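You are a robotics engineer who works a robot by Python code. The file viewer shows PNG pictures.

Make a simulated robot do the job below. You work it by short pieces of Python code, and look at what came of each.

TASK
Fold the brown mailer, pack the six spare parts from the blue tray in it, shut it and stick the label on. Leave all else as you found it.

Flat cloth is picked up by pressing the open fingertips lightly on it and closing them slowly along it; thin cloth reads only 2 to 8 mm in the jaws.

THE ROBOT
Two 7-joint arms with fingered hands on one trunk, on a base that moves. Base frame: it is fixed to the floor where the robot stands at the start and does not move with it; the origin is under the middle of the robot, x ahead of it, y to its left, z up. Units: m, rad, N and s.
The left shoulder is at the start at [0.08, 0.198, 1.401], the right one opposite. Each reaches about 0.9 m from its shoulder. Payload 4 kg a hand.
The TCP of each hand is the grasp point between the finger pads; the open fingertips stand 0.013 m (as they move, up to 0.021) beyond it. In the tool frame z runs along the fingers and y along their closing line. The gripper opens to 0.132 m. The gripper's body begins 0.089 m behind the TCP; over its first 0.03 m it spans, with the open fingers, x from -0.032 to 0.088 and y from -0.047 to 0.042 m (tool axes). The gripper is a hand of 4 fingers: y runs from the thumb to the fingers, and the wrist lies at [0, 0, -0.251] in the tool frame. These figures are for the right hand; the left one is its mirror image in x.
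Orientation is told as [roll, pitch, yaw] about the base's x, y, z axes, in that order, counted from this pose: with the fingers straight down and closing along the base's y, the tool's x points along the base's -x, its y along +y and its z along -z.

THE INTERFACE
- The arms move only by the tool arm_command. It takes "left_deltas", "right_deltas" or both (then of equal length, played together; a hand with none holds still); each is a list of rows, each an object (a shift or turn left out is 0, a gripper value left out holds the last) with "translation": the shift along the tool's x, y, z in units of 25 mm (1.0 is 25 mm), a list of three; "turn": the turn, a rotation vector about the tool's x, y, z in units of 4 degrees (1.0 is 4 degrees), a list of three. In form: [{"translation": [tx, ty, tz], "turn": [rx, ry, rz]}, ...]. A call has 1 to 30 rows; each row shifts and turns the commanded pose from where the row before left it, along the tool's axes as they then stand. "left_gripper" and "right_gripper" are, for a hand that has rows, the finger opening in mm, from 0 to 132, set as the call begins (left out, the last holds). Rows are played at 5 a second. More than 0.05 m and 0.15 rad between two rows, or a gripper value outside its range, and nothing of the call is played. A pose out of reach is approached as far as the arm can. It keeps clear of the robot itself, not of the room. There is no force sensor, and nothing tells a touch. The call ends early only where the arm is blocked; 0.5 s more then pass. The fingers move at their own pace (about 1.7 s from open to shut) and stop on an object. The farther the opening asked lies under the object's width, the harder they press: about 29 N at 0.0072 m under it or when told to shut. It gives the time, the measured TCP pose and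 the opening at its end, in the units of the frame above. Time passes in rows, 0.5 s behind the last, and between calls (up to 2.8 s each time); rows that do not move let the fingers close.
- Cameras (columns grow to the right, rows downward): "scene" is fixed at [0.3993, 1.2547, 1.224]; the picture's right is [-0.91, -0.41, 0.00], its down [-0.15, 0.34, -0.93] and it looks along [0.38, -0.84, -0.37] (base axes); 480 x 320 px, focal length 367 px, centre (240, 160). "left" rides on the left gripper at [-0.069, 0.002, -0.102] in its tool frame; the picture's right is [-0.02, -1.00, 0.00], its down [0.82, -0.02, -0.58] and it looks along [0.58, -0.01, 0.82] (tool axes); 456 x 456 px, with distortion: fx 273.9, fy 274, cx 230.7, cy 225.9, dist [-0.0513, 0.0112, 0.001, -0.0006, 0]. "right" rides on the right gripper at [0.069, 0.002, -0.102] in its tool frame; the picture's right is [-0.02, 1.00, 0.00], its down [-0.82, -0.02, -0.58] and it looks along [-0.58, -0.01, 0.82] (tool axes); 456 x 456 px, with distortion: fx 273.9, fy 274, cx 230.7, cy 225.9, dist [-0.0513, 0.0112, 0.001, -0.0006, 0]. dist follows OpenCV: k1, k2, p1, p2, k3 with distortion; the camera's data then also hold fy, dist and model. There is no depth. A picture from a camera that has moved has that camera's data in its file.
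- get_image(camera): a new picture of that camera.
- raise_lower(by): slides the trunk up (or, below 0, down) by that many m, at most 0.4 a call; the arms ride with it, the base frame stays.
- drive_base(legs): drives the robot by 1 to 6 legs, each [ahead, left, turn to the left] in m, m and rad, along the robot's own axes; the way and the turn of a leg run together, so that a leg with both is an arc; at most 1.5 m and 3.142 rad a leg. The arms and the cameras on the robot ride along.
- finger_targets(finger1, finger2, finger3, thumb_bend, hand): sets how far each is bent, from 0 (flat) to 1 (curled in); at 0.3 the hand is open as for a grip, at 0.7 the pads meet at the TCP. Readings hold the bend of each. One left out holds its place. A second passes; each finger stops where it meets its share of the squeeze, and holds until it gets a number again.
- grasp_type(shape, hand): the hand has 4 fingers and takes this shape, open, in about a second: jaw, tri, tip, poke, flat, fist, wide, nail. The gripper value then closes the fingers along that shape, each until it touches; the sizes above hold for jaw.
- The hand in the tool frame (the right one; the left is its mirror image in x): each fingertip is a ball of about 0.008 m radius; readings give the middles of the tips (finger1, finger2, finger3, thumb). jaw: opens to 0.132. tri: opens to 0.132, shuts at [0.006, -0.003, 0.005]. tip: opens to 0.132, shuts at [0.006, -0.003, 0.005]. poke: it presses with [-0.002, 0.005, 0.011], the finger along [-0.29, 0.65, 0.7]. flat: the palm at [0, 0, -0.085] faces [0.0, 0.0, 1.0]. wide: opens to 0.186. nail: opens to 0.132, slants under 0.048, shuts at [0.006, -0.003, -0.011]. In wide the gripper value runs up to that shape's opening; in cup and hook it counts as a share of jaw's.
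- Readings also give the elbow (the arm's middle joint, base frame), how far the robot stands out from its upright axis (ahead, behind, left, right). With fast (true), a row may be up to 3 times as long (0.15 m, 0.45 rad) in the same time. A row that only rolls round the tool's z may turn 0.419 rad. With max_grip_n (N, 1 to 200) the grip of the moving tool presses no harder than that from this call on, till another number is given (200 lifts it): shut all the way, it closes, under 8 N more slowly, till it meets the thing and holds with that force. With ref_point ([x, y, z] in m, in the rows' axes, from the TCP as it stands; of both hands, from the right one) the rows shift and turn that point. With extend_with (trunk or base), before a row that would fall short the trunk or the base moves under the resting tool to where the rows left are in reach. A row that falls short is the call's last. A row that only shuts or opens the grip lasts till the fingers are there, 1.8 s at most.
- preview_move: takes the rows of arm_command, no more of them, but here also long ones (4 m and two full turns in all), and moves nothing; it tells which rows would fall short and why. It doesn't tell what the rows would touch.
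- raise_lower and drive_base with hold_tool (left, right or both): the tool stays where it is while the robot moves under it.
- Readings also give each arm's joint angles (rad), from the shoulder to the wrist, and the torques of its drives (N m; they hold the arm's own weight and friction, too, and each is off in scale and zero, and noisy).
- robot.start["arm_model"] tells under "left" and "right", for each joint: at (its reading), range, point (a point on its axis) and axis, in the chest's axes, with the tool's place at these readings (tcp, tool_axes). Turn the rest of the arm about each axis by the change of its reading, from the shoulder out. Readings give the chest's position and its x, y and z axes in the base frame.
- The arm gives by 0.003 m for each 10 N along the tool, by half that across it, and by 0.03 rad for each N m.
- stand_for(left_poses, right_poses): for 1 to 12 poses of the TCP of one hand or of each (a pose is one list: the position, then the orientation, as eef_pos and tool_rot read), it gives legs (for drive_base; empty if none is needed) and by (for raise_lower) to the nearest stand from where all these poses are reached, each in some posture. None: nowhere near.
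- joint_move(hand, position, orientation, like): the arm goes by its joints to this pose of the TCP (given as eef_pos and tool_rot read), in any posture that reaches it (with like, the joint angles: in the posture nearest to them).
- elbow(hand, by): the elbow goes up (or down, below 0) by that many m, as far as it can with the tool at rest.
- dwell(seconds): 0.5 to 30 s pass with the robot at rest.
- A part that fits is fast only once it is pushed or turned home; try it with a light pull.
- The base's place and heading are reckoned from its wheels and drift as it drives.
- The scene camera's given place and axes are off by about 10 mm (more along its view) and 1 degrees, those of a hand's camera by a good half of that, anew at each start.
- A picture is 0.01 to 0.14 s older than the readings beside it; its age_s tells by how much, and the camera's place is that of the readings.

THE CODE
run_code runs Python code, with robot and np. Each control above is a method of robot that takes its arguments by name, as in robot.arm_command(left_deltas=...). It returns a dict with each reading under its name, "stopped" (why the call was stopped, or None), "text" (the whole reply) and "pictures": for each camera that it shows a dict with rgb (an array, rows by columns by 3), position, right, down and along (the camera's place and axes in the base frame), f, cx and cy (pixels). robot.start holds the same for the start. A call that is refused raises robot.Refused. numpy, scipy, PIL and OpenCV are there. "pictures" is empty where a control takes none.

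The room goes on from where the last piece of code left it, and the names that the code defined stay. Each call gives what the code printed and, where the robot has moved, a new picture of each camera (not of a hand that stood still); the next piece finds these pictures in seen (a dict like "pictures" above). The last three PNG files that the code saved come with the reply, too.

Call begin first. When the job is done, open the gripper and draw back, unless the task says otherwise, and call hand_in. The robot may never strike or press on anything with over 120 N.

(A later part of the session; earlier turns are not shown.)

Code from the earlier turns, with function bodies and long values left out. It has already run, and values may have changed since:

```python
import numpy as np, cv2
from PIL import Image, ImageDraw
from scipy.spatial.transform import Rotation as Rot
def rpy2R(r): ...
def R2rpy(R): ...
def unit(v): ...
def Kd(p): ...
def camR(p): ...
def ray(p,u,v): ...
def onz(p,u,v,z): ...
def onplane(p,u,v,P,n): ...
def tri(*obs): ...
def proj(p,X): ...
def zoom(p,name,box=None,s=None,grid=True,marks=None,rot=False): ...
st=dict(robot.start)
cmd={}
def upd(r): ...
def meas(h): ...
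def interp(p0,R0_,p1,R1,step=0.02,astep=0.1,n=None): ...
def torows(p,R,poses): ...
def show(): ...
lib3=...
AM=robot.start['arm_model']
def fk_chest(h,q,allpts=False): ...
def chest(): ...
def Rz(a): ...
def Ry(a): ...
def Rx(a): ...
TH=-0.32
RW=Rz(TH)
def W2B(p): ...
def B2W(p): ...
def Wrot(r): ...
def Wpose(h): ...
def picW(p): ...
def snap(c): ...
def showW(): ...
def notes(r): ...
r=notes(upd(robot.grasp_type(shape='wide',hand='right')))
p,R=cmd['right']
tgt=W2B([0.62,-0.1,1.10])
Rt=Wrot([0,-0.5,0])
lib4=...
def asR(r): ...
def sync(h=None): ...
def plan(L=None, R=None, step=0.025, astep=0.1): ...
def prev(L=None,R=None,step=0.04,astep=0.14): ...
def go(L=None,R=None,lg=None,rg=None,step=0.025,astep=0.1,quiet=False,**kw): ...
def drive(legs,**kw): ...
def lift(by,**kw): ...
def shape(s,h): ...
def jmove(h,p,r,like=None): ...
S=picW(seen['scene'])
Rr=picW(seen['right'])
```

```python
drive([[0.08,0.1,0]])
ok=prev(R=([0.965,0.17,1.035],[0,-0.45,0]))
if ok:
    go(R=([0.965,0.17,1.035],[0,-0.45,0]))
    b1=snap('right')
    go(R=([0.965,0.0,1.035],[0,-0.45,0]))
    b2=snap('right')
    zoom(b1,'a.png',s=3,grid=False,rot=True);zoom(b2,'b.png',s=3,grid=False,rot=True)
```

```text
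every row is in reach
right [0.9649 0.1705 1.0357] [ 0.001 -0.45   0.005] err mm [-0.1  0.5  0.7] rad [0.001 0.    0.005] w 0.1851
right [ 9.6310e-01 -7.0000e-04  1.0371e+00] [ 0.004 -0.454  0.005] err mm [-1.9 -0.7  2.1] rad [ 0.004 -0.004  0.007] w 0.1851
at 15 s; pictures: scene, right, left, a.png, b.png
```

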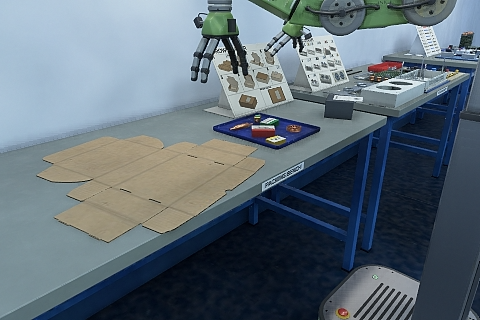

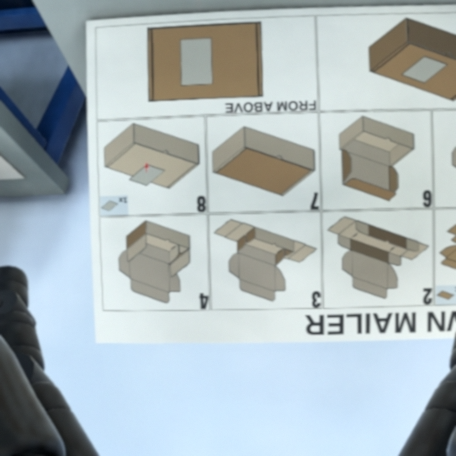

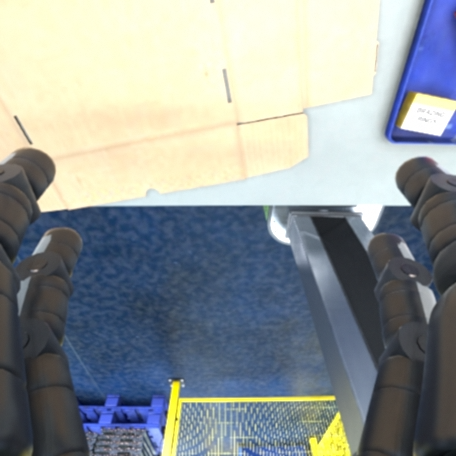

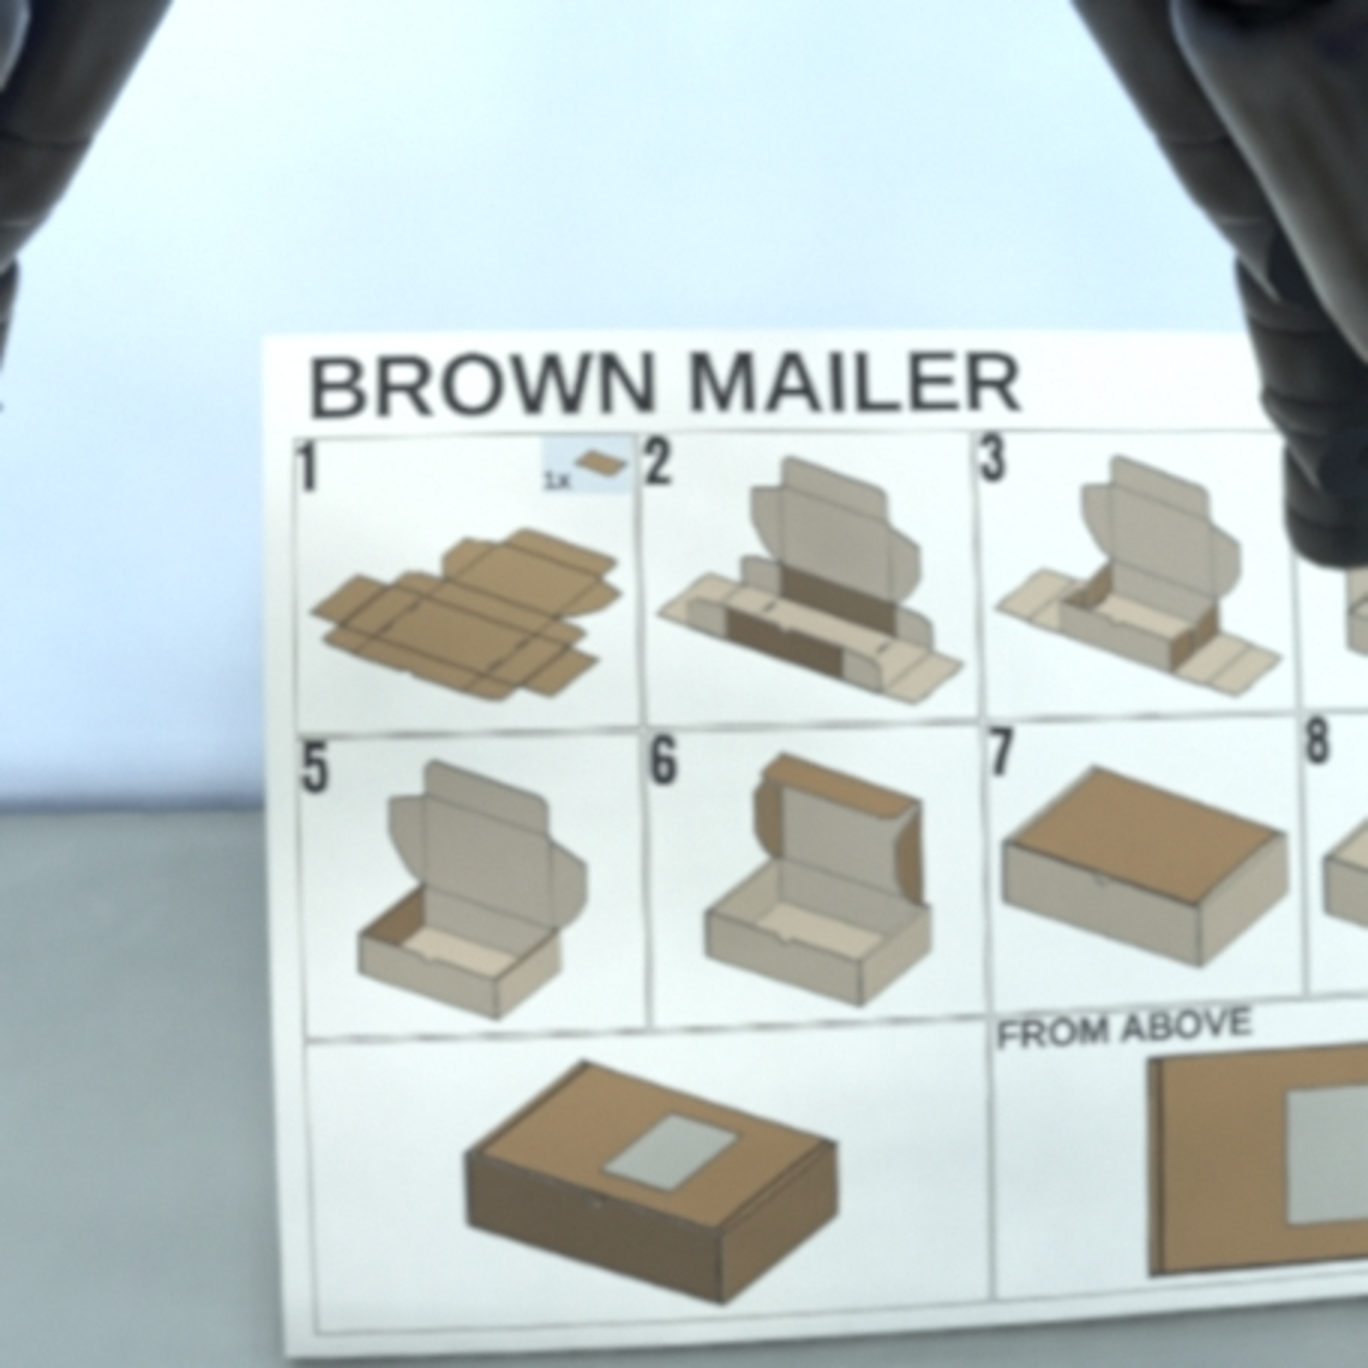

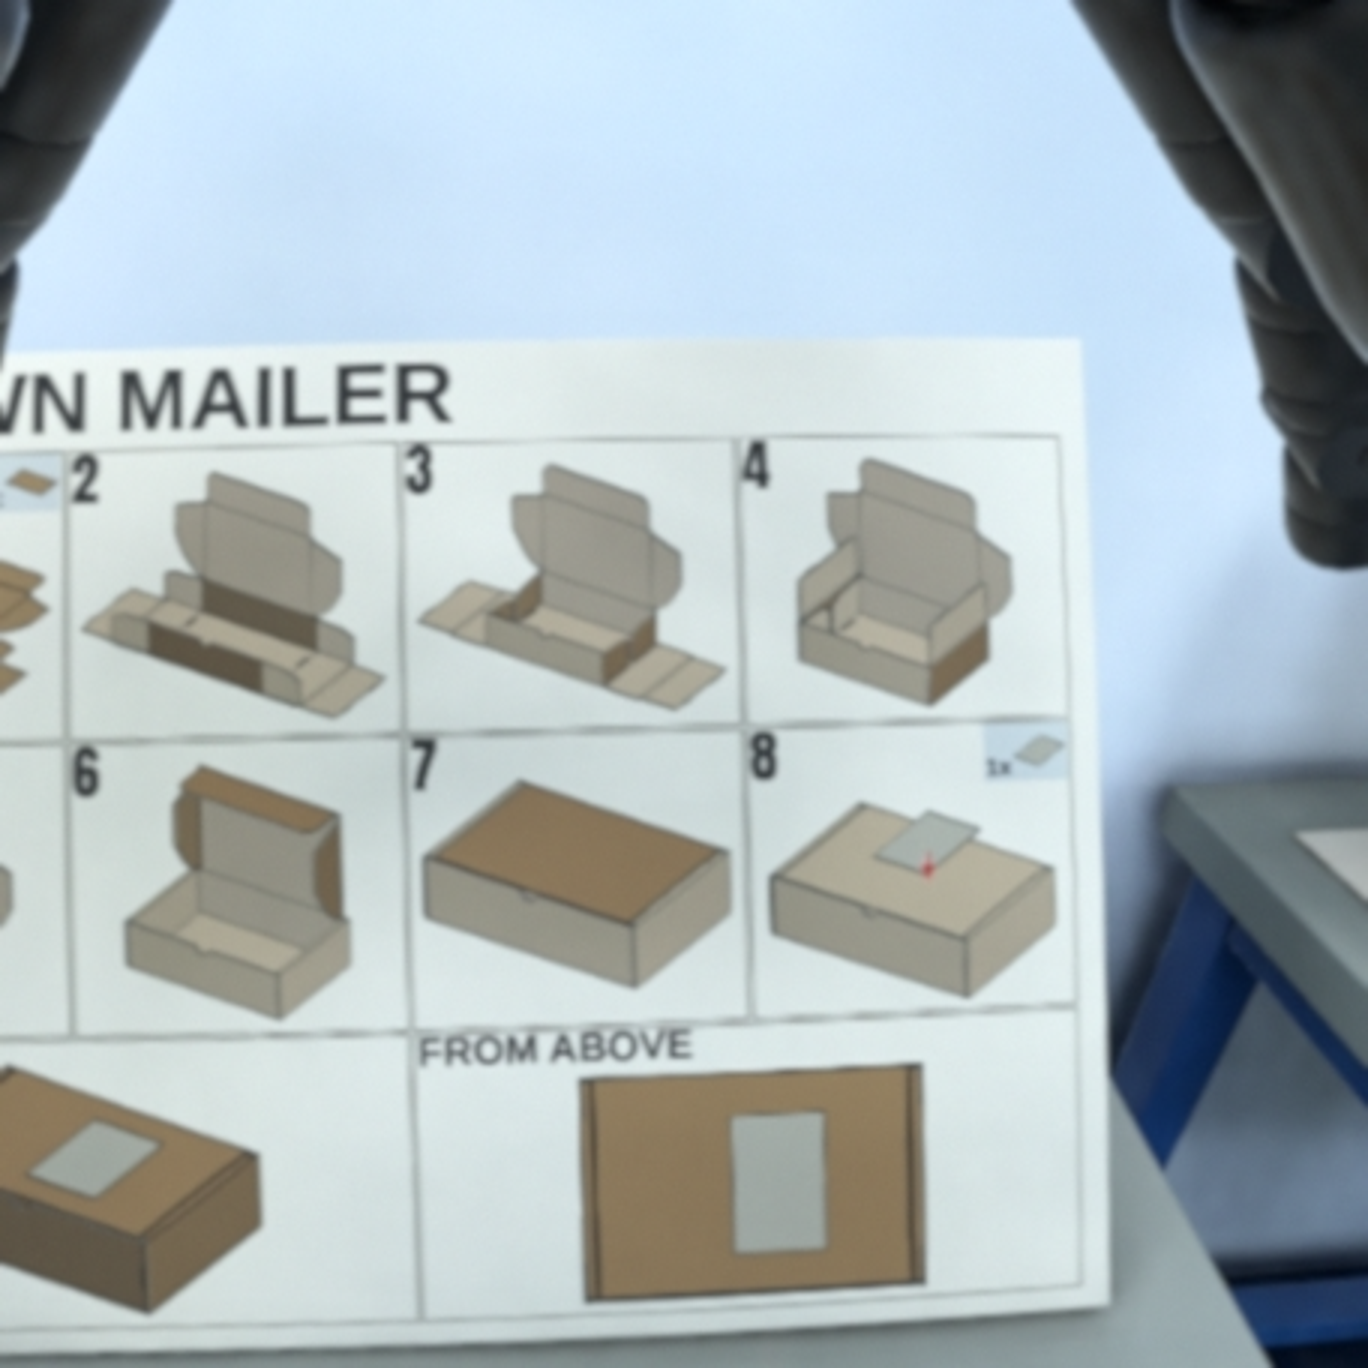

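```python
zoom(b2,'a.png',(90,10,330,320),s=5,grid=False,rot=True)
go(R=[([0.85,0.0,1.08],[0,-0.2,0]),([0.66,-0.10,1.05],[0,0.45,0])])
lab1=snap('right');zoom(lab1,'b.png',s=2)
go(R=[([0.72,0.25,1.02],[0,0.45,0])],L=([0.68,0.70,1.08],[0,0,0]))
tr1=snap('right');zoom(tr1,'c.png',s=2)
```

```text
right [ 0.6785 -0.0926  1.0521] [ 0.003  0.372 -0.   ] err mm [0. 0. 0.] rad [0. 0. 0.] w 0.1851
left [0.6779 0.6983 1.0818] [ 0.     0.002 -0.005] err mm [-2.1 -1.7  1.8] rad [ 0.     0.002 -0.005] w 0.1317
right [0.7209 0.2521 1.0176] [-0.004  0.456 -0.001] err mm [ 0.9  2.1 -2.4] rad [-0.004  0.006  0.001] w 0.1851
at 22 s; pictures: scene, right, left, a.png, b.png, c.png
```

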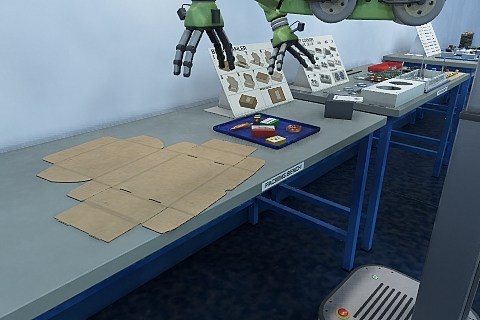

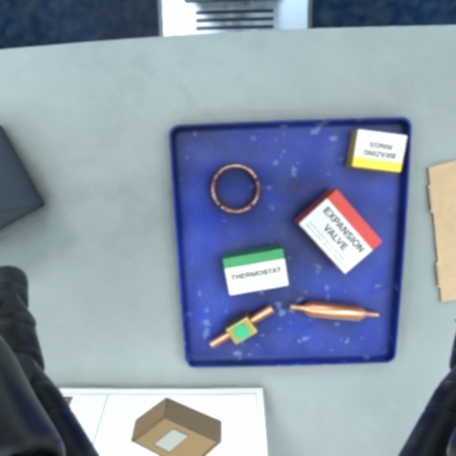

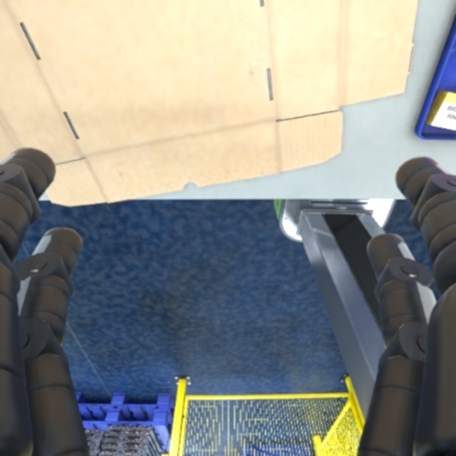

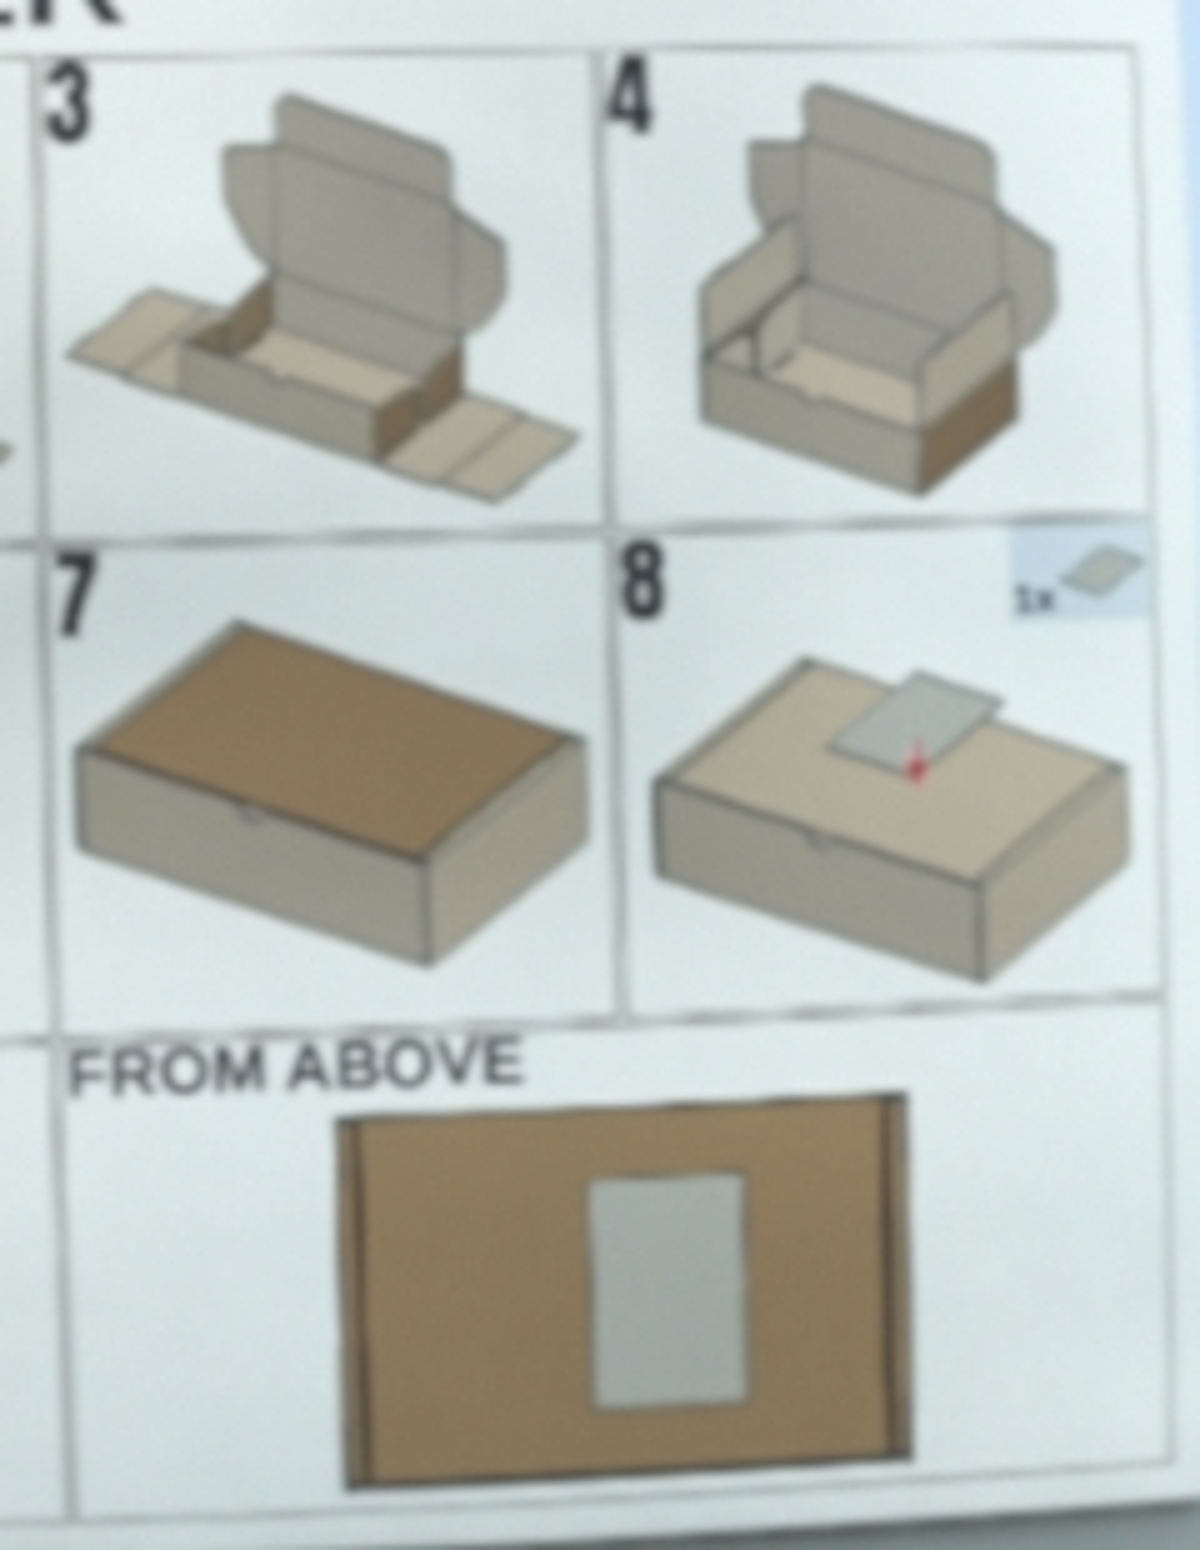

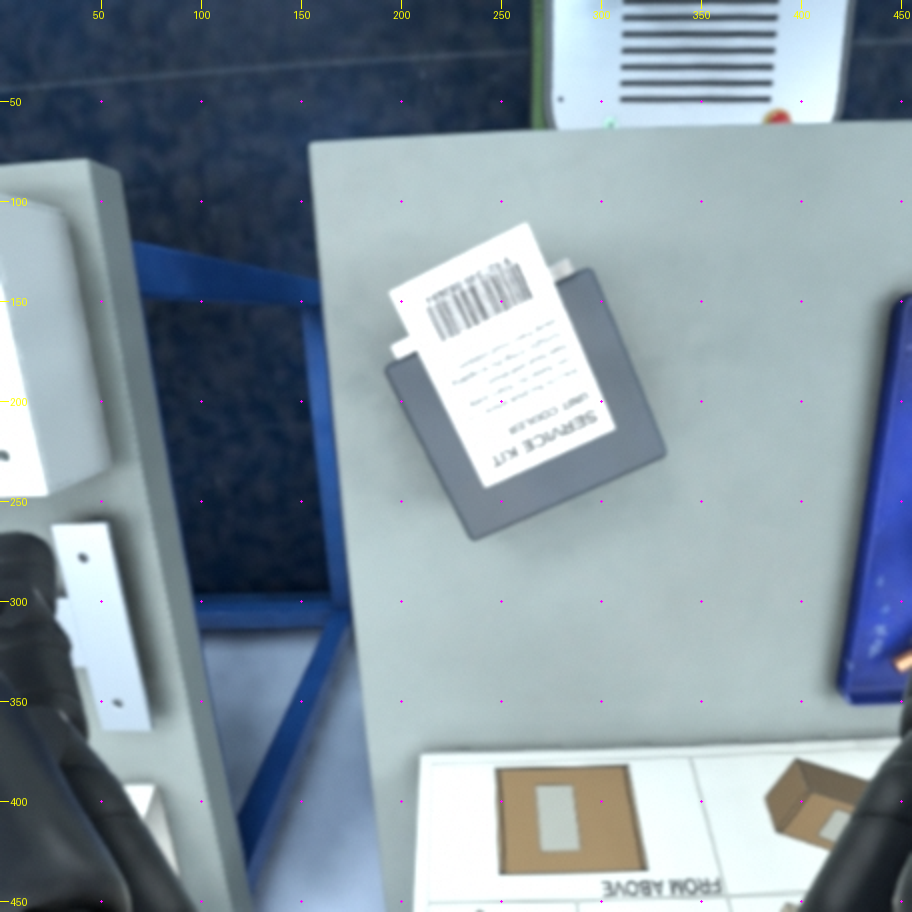

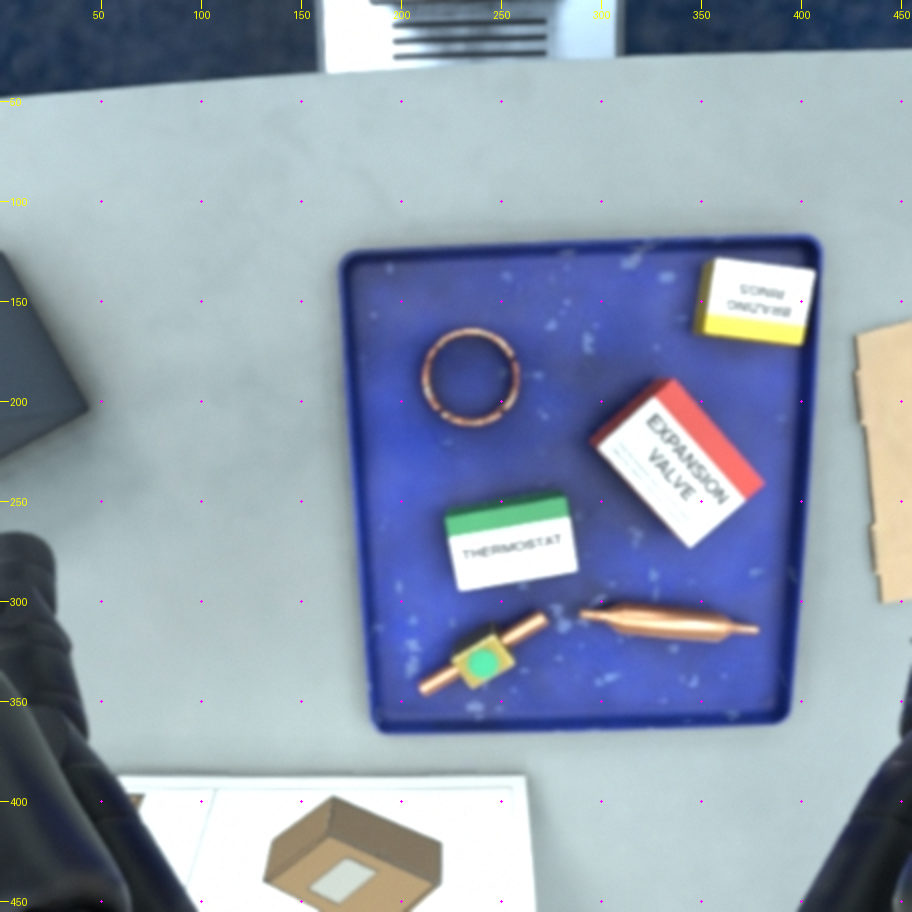

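```python
lib5 = r'''
KNOWN=set(robot.start.keys())
def notes(r):
    for l in r['text'].split('\n'):
        k=l.split(':')[0]
        if k not in KNOWN and 'joints allow' not in l and l.strip(): print('!!',l)
    return r
def ortho(p,z,xr,yr,res=0.001,name=None,grid=0.05,marks=None,fr=None):
    # top view: up = +x, left = +y ; fr=(origin, angle) of a frame in W
    xs=np.arange(xr[1],xr[0],-res);ys=np.arange(yr[1],yr[0],-res)
    X,Y=np.meshgrid(xs,ys,indexing='ij')
    P=np.stack([X.ravel(),Y.ravel(),np.zeros(X.size)],1)
    if fr is not None: P=P@Rz(fr[1]).T+np.array([fr[0][0],fr[0][1],0])
    P[:,2]=z
    uv=proj(p,P).astype(np.float32)
    im=cv2.remap(p['rgb'],uv[:,0].reshape(X.shape),uv[:,1].reshape(X.shape),cv2.INTER_CUBIC)
    if name is None: return im
    I=Image.fromarray(im);d=ImageDraw.Draw(I)
    gx=np.arange(np.ceil(xr[0]/grid),xr[1]/grid)*grid;gy=np.arange(np.ceil(yr[0]/grid),yr[1]/grid)*grid
    for x in gx:
        r_=(xr[1]-x)/res;d.text((2,r_-5),'%.2f'%x,fill=(255,0,0))
        for y in gy:
            c=(yr[1]-y)/res;d.line([c-3,r_,c+3,r_],fill=(255,0,255));d.line([c,r_-3,c,r_+3],fill=(255,0,255))
    for y in gy: d.text(((yr[1]-y)/res-10,2),'%.2f'%y,fill=(255,0,0))
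    if marks is not None:
        for pl in marks:
            d.line([((yr[1]-q[1])/res,(xr[1]-q[0])/res) for q in pl],fill=(0,255,0))
    I.save(name);return im
'''
open('lib5.py','w').write(lib5); exec(lib5)
go(R=([0.72,0.15,1.05],[0,0.35,0]),L=([0.66,0.68,1.08],[0,0,0]))
drive([[0,0.55,0]]);showW()
go(R=([0.78,0.74,1.08],[0,0.35,0]),L=([0.66,1.25,1.08],[0,0,0]))
bl1=snap('right');zoom(bl1,'a.png',s=3)
```

```text
left [0.6589 0.6779 1.0825] [ 0.     0.002 -0.005] err mm [-1.1 -2.1  2.5] rad [ 0.     0.002 -0.005] w 0.1317
right [0.7189 0.1506 1.0471] [-0.002  0.356 -0.001] err mm [-1.1  0.6 -2.9] rad [-0.002  0.006 -0.   ] w 0.1851
left [0.6612 1.2183 1.0826] [ 0.002  0.002 -0.006] w 0.1317 q [0.595, -0.278, 1.611, 0.682, 1.15, -2.702, 2.126]
right [0.7212 0.6903 1.0473] [ 0.001  0.357 -0.003] w 0.1851 q [-0.202, 0.188, 1.408, 0.108, 1.342, -2.827, -0.082]
base [0.23  0.788] -0.007 chest z 1.4023 t 28.2
left [0.6608 1.2516 1.0779] [-0.004  0.004  0.002] err mm [ 0.8  1.6 -2.1] rad [-0.004  0.004  0.002] w 0.1317
right [0.7792 0.7421 1.0799] [-0.005  0.348 -0.003] err mm [-0.8  2.1 -0.1] rad [-0.005 -0.002 -0.001] w 0.1851
at 30 s; pictures: scene, right, left, a.png
```

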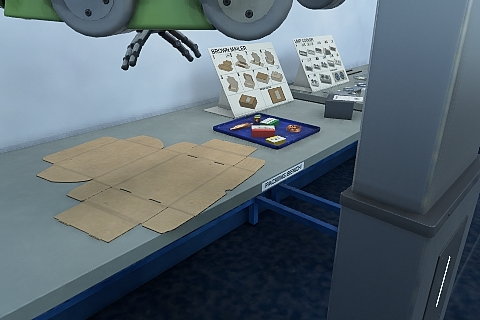

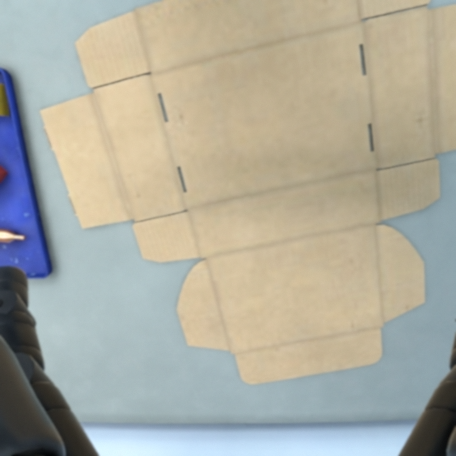

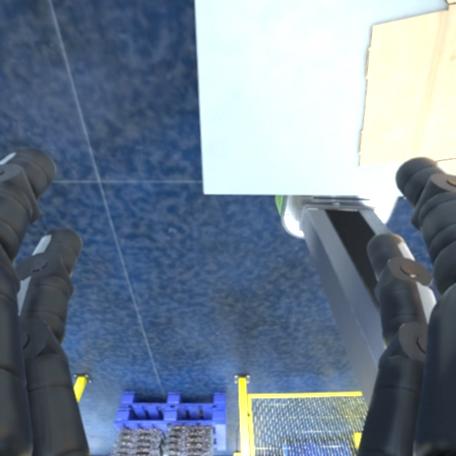

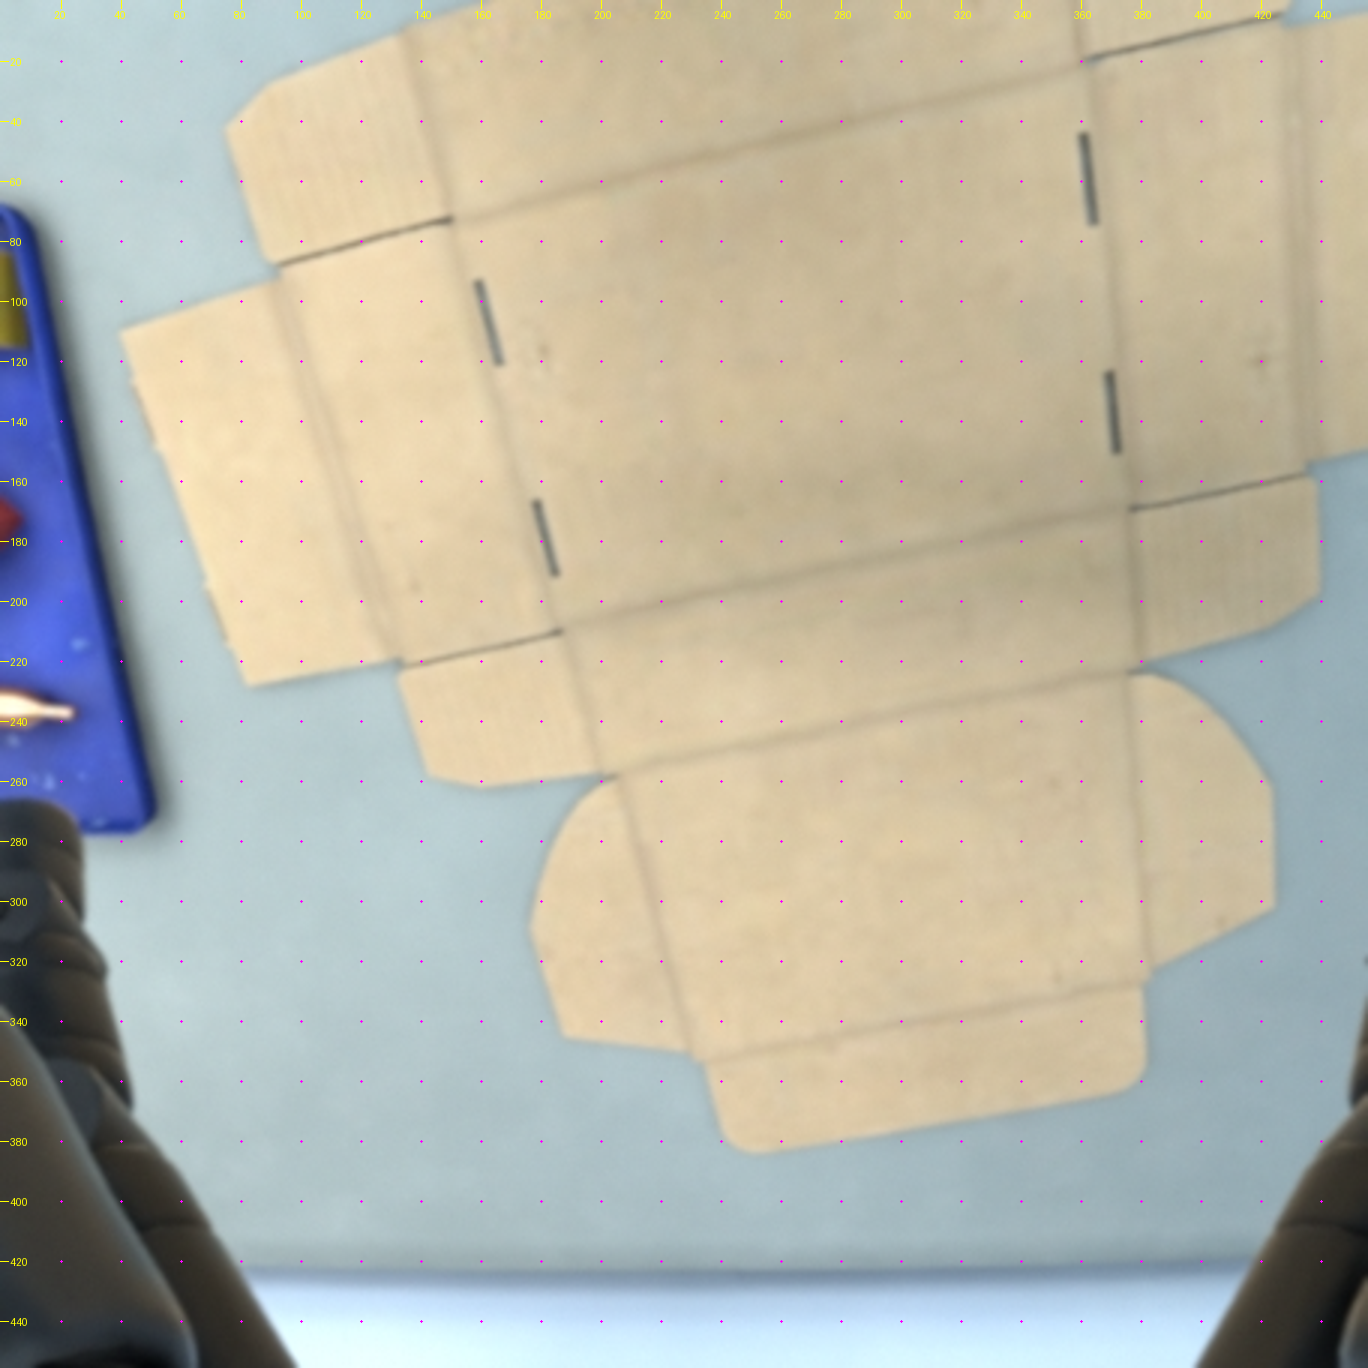

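```python
views=[]
def view(h):
    p=snap(h);p['hand']=h;p['tcp']=Wpose(h);views.append(p);return p
view('right')
shape('wide','left')
for pos,rot in [([0.66,0.78,1.05],[0,0.3,0]),([0.72,0.70,0.98],[0.2,0.2,0.5]),([0.72,0.85,0.98],[-0.2,0.2,-0.5]),([0.62,0.75,0.98],[0,0,0]),([0.76,0.65,1.0],[0,0.2,1.2]),([0.74,0.78,1.0],[0,0.3,-1.0])]:
    if prev(R=(pos,rot)):
        go(R=(pos,rot));robot.dwell(seconds=0.5);upd(robot.dwell(seconds=0.5));view('right')
go(R=([0.62,0.45,1.08],[0,0,0]))
ortho(views[1],0.823,(0.48,1.1),(0.4,1.2),res=0.0007,name='a.png')
ortho(views[0],0.823,(0.48,1.2),(0.4,1.2),res=0.0007,name='b.png')
```

```text
every row is in reach
right [0.6592 0.7816 1.0486] [-0.004  0.3    0.004] err mm [-0.8  1.6 -1.4] rad [-0.004 -0.     0.005] w 0.1851
every row is in reach
right [0.7196 0.7005 0.9799] [0.195 0.202 0.498] err mm [-0.4  0.5 -0.1] rad [-0.005 -0.001 -0.001] w 0.1851
every row is in reach
right [0.7178 0.8517 0.9811] [-0.201  0.201 -0.501] err mm [-2.2  1.7  1.1] rad [-0.     0.001 -0.001] w 0.1851
every row is in reach
right [0.621  0.7498 0.9796] [ 0.001 -0.002  0.003] err mm [ 1.  -0.2 -0.4] rad [ 0.001 -0.002  0.003] w 0.1851
every row is in reach
right [0.7613 0.6501 1.0008] [0.004 0.204 1.205] err mm [1.3 0.1 0.8] rad [-0.002  0.005  0.004] w 0.1851
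every row is in reach
right [0.7407 0.7826 0.9999] [ 0.002  0.296 -0.999] err mm [ 0.7  2.6 -0.1] rad [-0.002 -0.004  0.   ] w 0.1851
!! right hand out of reach, approached as far as the arm can: row 8 (row 8: joint 3, 6 at its end (1 is at the shoulder); short by 0.018 m and 0.052 rad)
right [0.6828 0.6209 1.0382] [ 0.044  0.151 -0.508] err mm [0. 0. 0.] rad [0. 0. 0.] w 0.1851
at 55 s; pictures: scene, right, left, a.png, b.png
```

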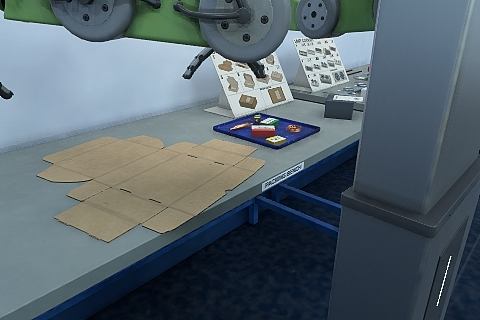

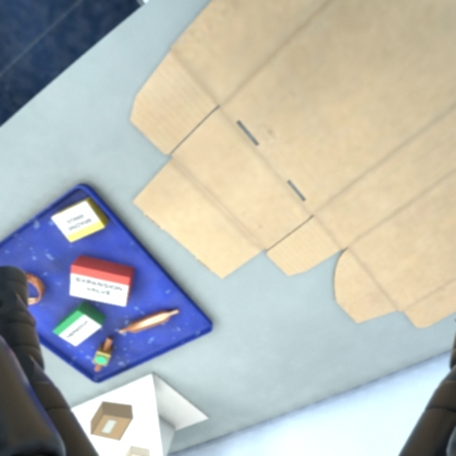

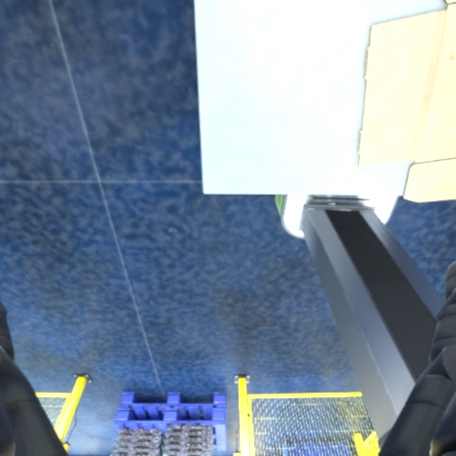

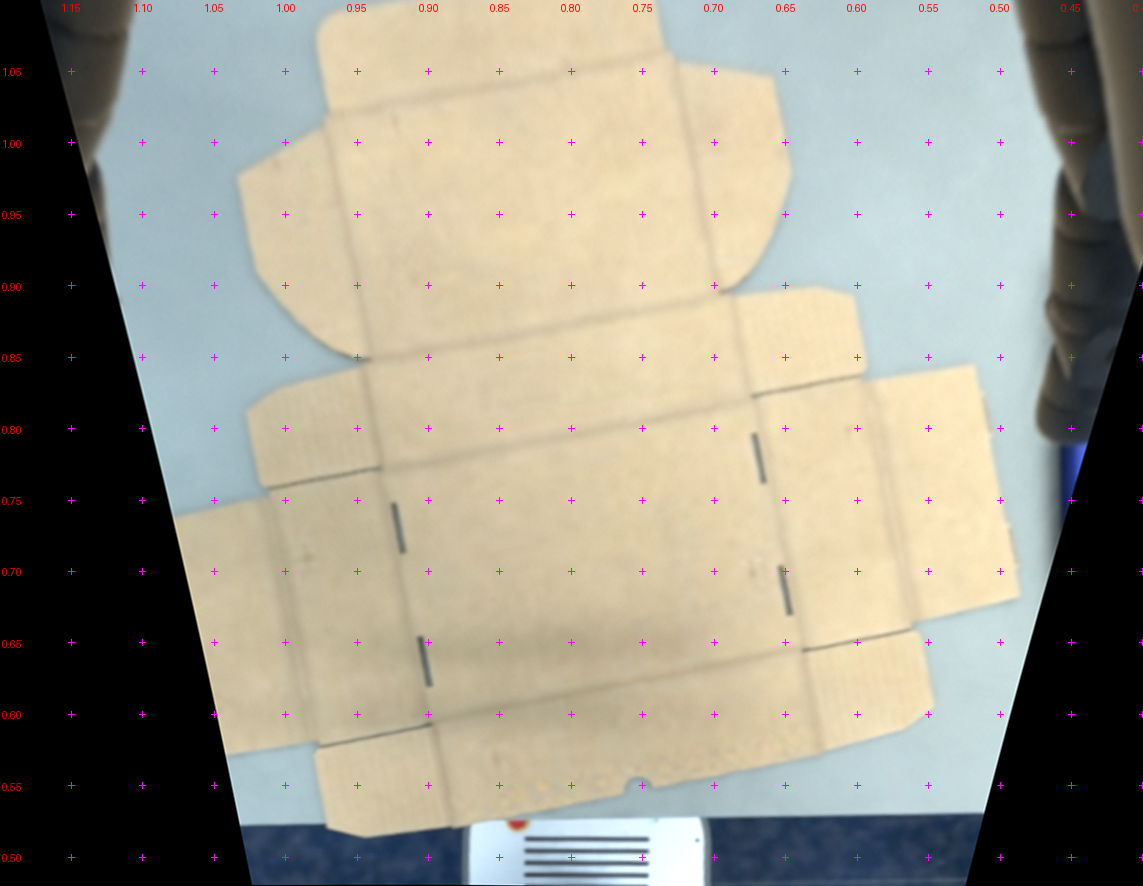

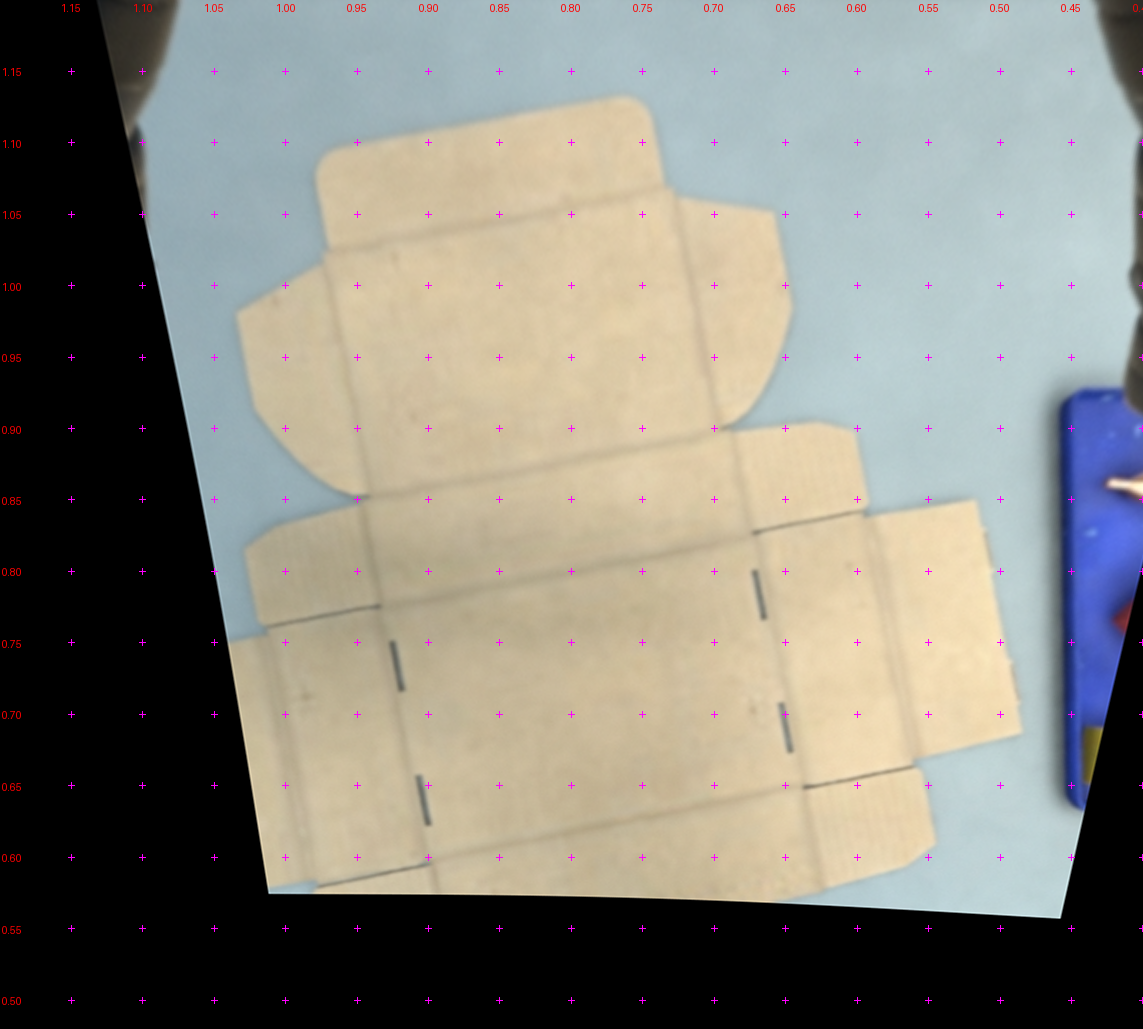

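```python
go(R=[([0.70,0.50,1.05],[0,0,0])])
go(L=[([0.70,1.15,1.04],[0,0,-1.5]),([0.70,1.05,1.04],[0,0,-3.14])]);showW()
F=Rz(np.pi)
def Lr(r): # left-hand orientation with camera placed like the right hand's at r
    return rpy2R(r)@Rz(np.pi)
for pos,rot in [([0.68,0.85,1.05],[0,0.3,0]),([0.72,0.80,0.98],[0.2,0.2,0.5]),([0.72,0.88,0.98],[-0.2,0.2,-0.5]),([0.62,0.82,0.98],[0,0,0]),([0.76,0.9,1.0],[0,0.2,-1.2]),([0.74,0.80,1.0],[0,0.3,1.0])]:
    if prev(L=(pos,Lr(rot))):
        go(L=(pos,Lr(rot)));upd(robot.dwell(seconds=1));view('left')
showW()
ortho(views[7],0.823,(0.48,1.1),(0.4,1.2),res=0.0007,name='a.png')
```

```text
right [0.701  0.5007 1.0505] [-0.002 -0.004  0.007] err mm [1.  0.7 0.5] rad [-0.002 -0.004  0.007] w 0.1851
left [0.7024 1.0511 1.041 ] [ 4.000e-03 -1.000e-03 -3.139e+00] err mm [2.4 1.1 1. ] rad [-0.004  0.001  0.001] w 0.1861
left [0.7024 1.0511 1.041 ] [ 4.000e-03 -1.000e-03 -3.139e+00] w 0.1861 q [0.173, -0.37, 1.405, 0.995, 1.196, -2.747, -0.543]
right [0.6999 0.4996 1.051 ] [-0.003 -0.005  0.005] w 0.1851 q [0.223, -0.319, 1.388, 0.99, 1.264, -2.829, -0.538]
base [0.23  0.788] -0.007 chest z 1.4004 t 65.1
every row is in reach
left [0.6798 0.8498 1.0495] [ 0.    -0.3    3.141] err mm [-0.2 -0.2 -0.5] rad [-0.     0.    -0.001] w 0.1861
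every row is in reach
left [0.7198 0.8013 0.9779] [-0.198 -0.196 -2.639] err mm [-0.2  1.3 -2.1] rad [ 0.    -0.004  0.003] w 0.1861
every row is in reach
left [0.7184 0.8818 0.9785] [ 0.202 -0.2    2.646] err mm [-1.6  1.8 -1.5] rad [-0.002  0.001  0.005] w 0.1861
every row is in reach
left [0.6216 0.8214 0.98  ] [-0.005  0.006 -3.138] err mm [ 1.6  1.4 -0. ] rad [ 0.005 -0.006  0.003] w 0.1861
every row is in reach
left [0.7599 0.9009 0.9997] [ 0.    -0.198  1.941] err mm [-0.1  0.9 -0.3] rad [-0.002 -0.001 -0.001] w 0.1861
every row is in reach
left [0.7397 0.7999 1.0005] [ 0.007 -0.298 -2.144] err mm [-0.3 -0.1  0.5] rad [-0.002 -0.007 -0.   ] w 0.1861
left [0.74   0.8    1.0003] [ 0.006 -0.3   -2.147] w 0.1861 q [-0.251, 0.005, 1.456, 0.234, 1.079, -2.217, 0.515]
right [0.7016 0.5007 1.0501] [-0.002 -0.003  0.005] w 0.1851 q [0.223, -0.332, 1.456, 0.942, 1.29, -2.857, -0.511]
base [0.23  0.788] -0.007 chest z 1.3885 t 87.9
at 88 s; pictures: scene, right, left, a.png
```

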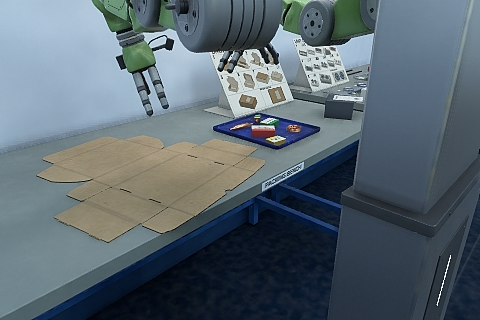

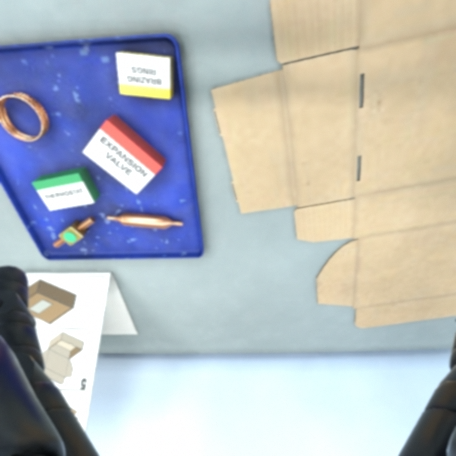

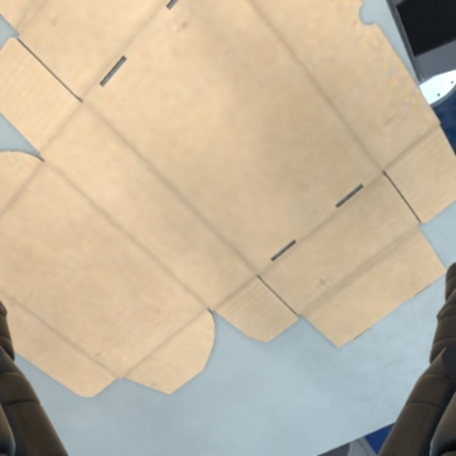

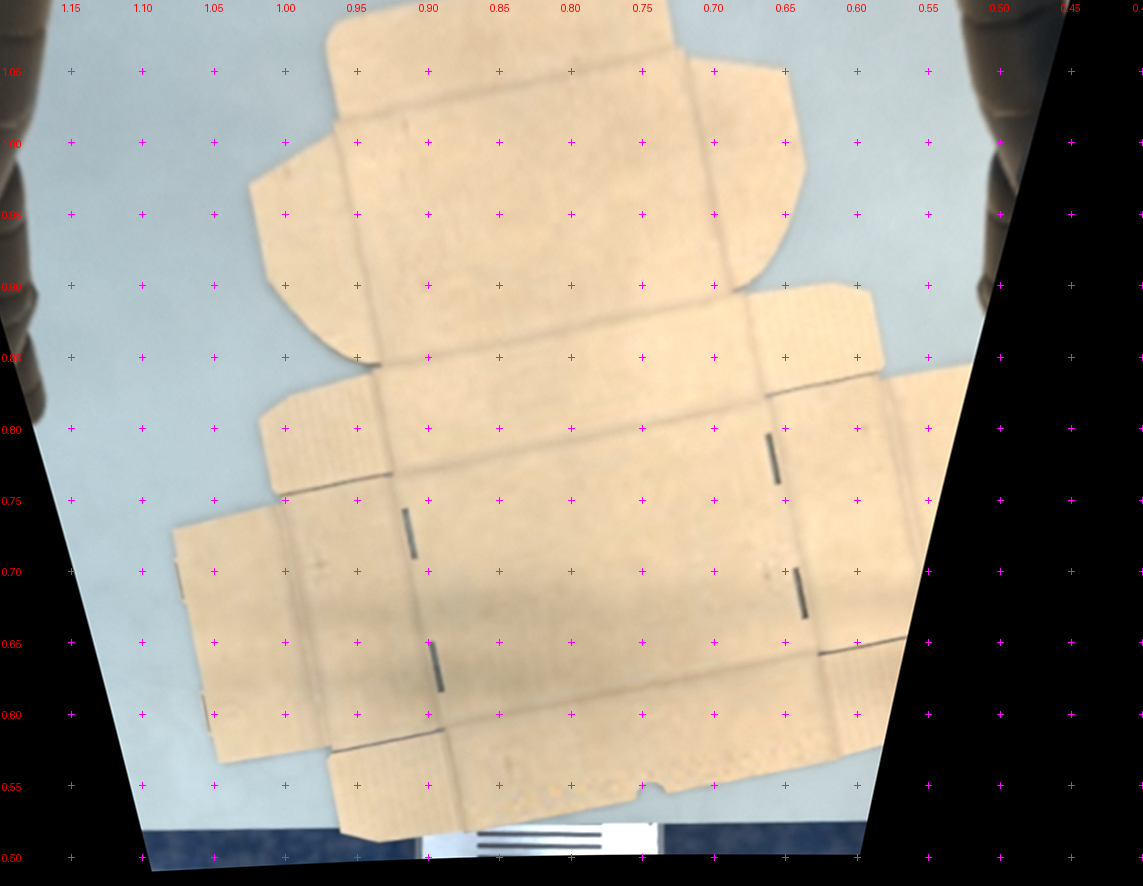

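```python
from scipy.optimize import least_squares
from scipy import ndimage as ndi
slots0=np.array([[0.729,0.917],[0.635,0.898],[0.779,0.664],[0.686,0.645]])
obs=[]
for i,p in enumerate(views):
    for j,s_ in enumerate(slots0):
        res=0.0005;xr=(s_[0]-0.03,s_[0]+0.03);yr=(s_[1]-0.022,s_[1]+0.022)
        uv=proj(p,[[a,b,0.823] for a in xr for b in yr])
        c=proj(p,[[s_[0]+a,s_[1],0.823] for a in(-0.022,0.022)])
        if c.min()<3 or c.max()>452: continue
        im=ortho(p,0.823,xr,yr,res=res).astype(float)[...,0]
        valid=ndi.binary_erosion(im>5,iterations=4,border_value=1)
        bg=np.median(im[valid]);d=np.where(valid,bg-im,0)
        m=d>0.45*d.max();lab,n=ndi.label(m);k=np.argmax(ndi.sum(m,lab,range(1,n+1)))+1
        mm=lab==k;rr,cc=np.nonzero(mm);w=np.minimum(d[mm],0.7*d.max())
        X=[xr[1]-np.average(rr,weights=w)*res,yr[1]-np.average(cc,weights=w)*res,0.823]
        Lg=(rr.max()-rr.min())*res
        if 0.03<Lg<0.04: obs.append((i,j,proj(p,X)[0]))
print(len(obs))
def corr(p,c):
    q=dict(p);R=camR(p);q['position']=np.array(p['position'])+R@c[:3];R2=R@Rot.from_rotvec(c[3:6]).as_matrix()
    q['right'],q['down'],q['along']=R2.T;return q
def resid(x):
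    C={'right':x[:6],'left':x[6:12]};pts=np.c_[x[12:20].reshape(4,2),np.full(4,x[20])];r=[]
    for i,j,uv in obs: r+=list(proj(corr(views[i],C[views[i]['hand']]),pts[j])[0]-uv)
    r+=list(x[[0,1,2,6,7,8]]/0.008)+list(x[[3,4,5,9,10,11]]/0.012)
    return np.array(r)
x0=np.r_[np.zeros(12),slots0.ravel(),0.823]
sol=least_squares(resid,x0);x=sol.x
print(np.std(resid(x0)),np.std(sol.fun),x[:6].round(4),x[6:12].round(4),x[12:20].reshape(4,2).round(4),x[20])
print(np.sqrt(np.diag(np.linalg.inv(sol.jac.T@sol.jac))).round(4))
CC={'right':x[:6].copy(),'left':x[6:12].copy(),'scene':np.zeros(6)}
```

```text
49
4.491919627886618 0.6179808290023576 [-0.0037 -0.0009  0.007   0.0008 -0.007  -0.005 ] [ 0.0015  0.0009  0.0098 -0.0003  0.0076  0.0046] [[0.734  0.9204]
 [0.6376 0.9012]
 [0.7861 0.6594]
 [0.6896 0.6398]] 0.8046991778301082
[0.0014 0.0016 0.0019 0.004  0.0038 0.0038 0.0018 0.0017 0.002  0.0047
 0.0052 0.0043 0.0007 0.0007 0.0008 0.0008 0.0007 0.0007 0.0008 0.0008
 0.0012]
at 88 s; pictures: none, as the robot has not moved
```

```python
_snap0=snap
def snap(c):
    return corr(picW(robot.get_image(camera=c)['pictures'][c]),CC[c])
def sn(c): return corr(picW(seen[c]),CC[c])
go(L=[([0.72,0.90,1.0],Lr([0,0,0])),([0.72,0.85,0.97],Lr([0,-0.7,-1.57]))])
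go(R=([0.72,0.66,0.95],[0,0,1.57]))
ims=[]
for s_,g in [('jaw',132),('jaw',0),('nail',40),('nail',0),('poke',None),('flat',None),('fist',None),('tip',0)]:
    shape(s_,'right')
    if g is not None: go(R=[(None,None)],rg=g,quiet=True); upd(robot.dwell(seconds=1.5))
    print(s_,g,st['right_fingertips'],st['right_bend'],st['right_grip_width'])
    ims.append(snap('left')['rgb'][::-1,::-1])
Image.fromarray(np.vstack([np.hstack(ims[:4]),np.hstack(ims[4:])])).save('a.png')
```

```text
left [0.7211 0.8504 0.9687] [-0.005  0.707  1.572] err mm [ 1.1  0.4 -1.3] rad [-0.007 -0.004  0.004] w 0.1861
right [0.7191 0.6595 0.9502] [-1.000e-03  1.000e-03  1.572e+00] err mm [-0.9 -0.5  0.2] rad [-0.001 -0.001  0.002] w 0.1851
jaw 132 [[0.0177, 0.0742, 0.0048], [-0.0177, 0.0742, 0.0053], [-0.0178, -0.0739, 0.0048], [0.0179, -0.0743, 0.0058]] [0.3, 0.3, 0.3, 0.27] 0.1315
jaw 0 [[0.0178, 0.0038, 0.0048], [-0.0182, 0.0054, 0.0051], [-0.018, -0.0048, 0.0049], [0.0178, -0.0052, 0.0034]] [0.72, 0.71, 0.71, 0.71] 0.0
nail 40 [[0.0183, 0.0275, -0.0112], [-0.0173, 0.0284, -0.0111], [-0.0184, -0.0277, -0.0105], [0.0181, -0.0282, -0.0113]] [0.62, 0.62, 0.62, 0.45] 0.0382
nail 0 [[0.018, 0.0044, -0.011], [-0.0178, 0.0048, -0.0114], [-0.0178, -0.0048, -0.0109], [0.0168, -0.0064, -0.0106]] [0.76, 0.76, 0.76, 0.86] 0.0
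poke None [[0.0176, 0.0077, -0.0319], [-0.0179, 0.009, -0.0311], [-0.0181, -0.01, -0.0312], [0.0012, 0.0017, 0.006]] [0.81, 0.81, 0.81, 0.32] 0.0
flat None [[0.018, 0.0209, 0.0161], [-0.018, 0.0113, 0.0152], [-0.0182, -0.0101, 0.014], [0.0088, 0.0242, 0.0]] [0.58, 0.63, 0.64, 0.74] 0.0
fist None [[0.0171, -0.0222, -0.0087], [-0.0183, 0.0049, 0.0094], [-0.0176, -0.0028, 0.0072], [0.0093, 0.012, -0.0068]] [0.84, 0.7, 0.71, 0.9] 0.0
tip 0 [[0.0176, 0.0054, 0.0027], [-0.0182, 0.0033, 0.0046], [-0.0183, -0.006, 0.0052], [0.0177, -0.0043, 0.0037]] [0.71, 0.72, 0.71, 0.72] 0.0
at 132 s; pictures: scene, right, left, a.png
```

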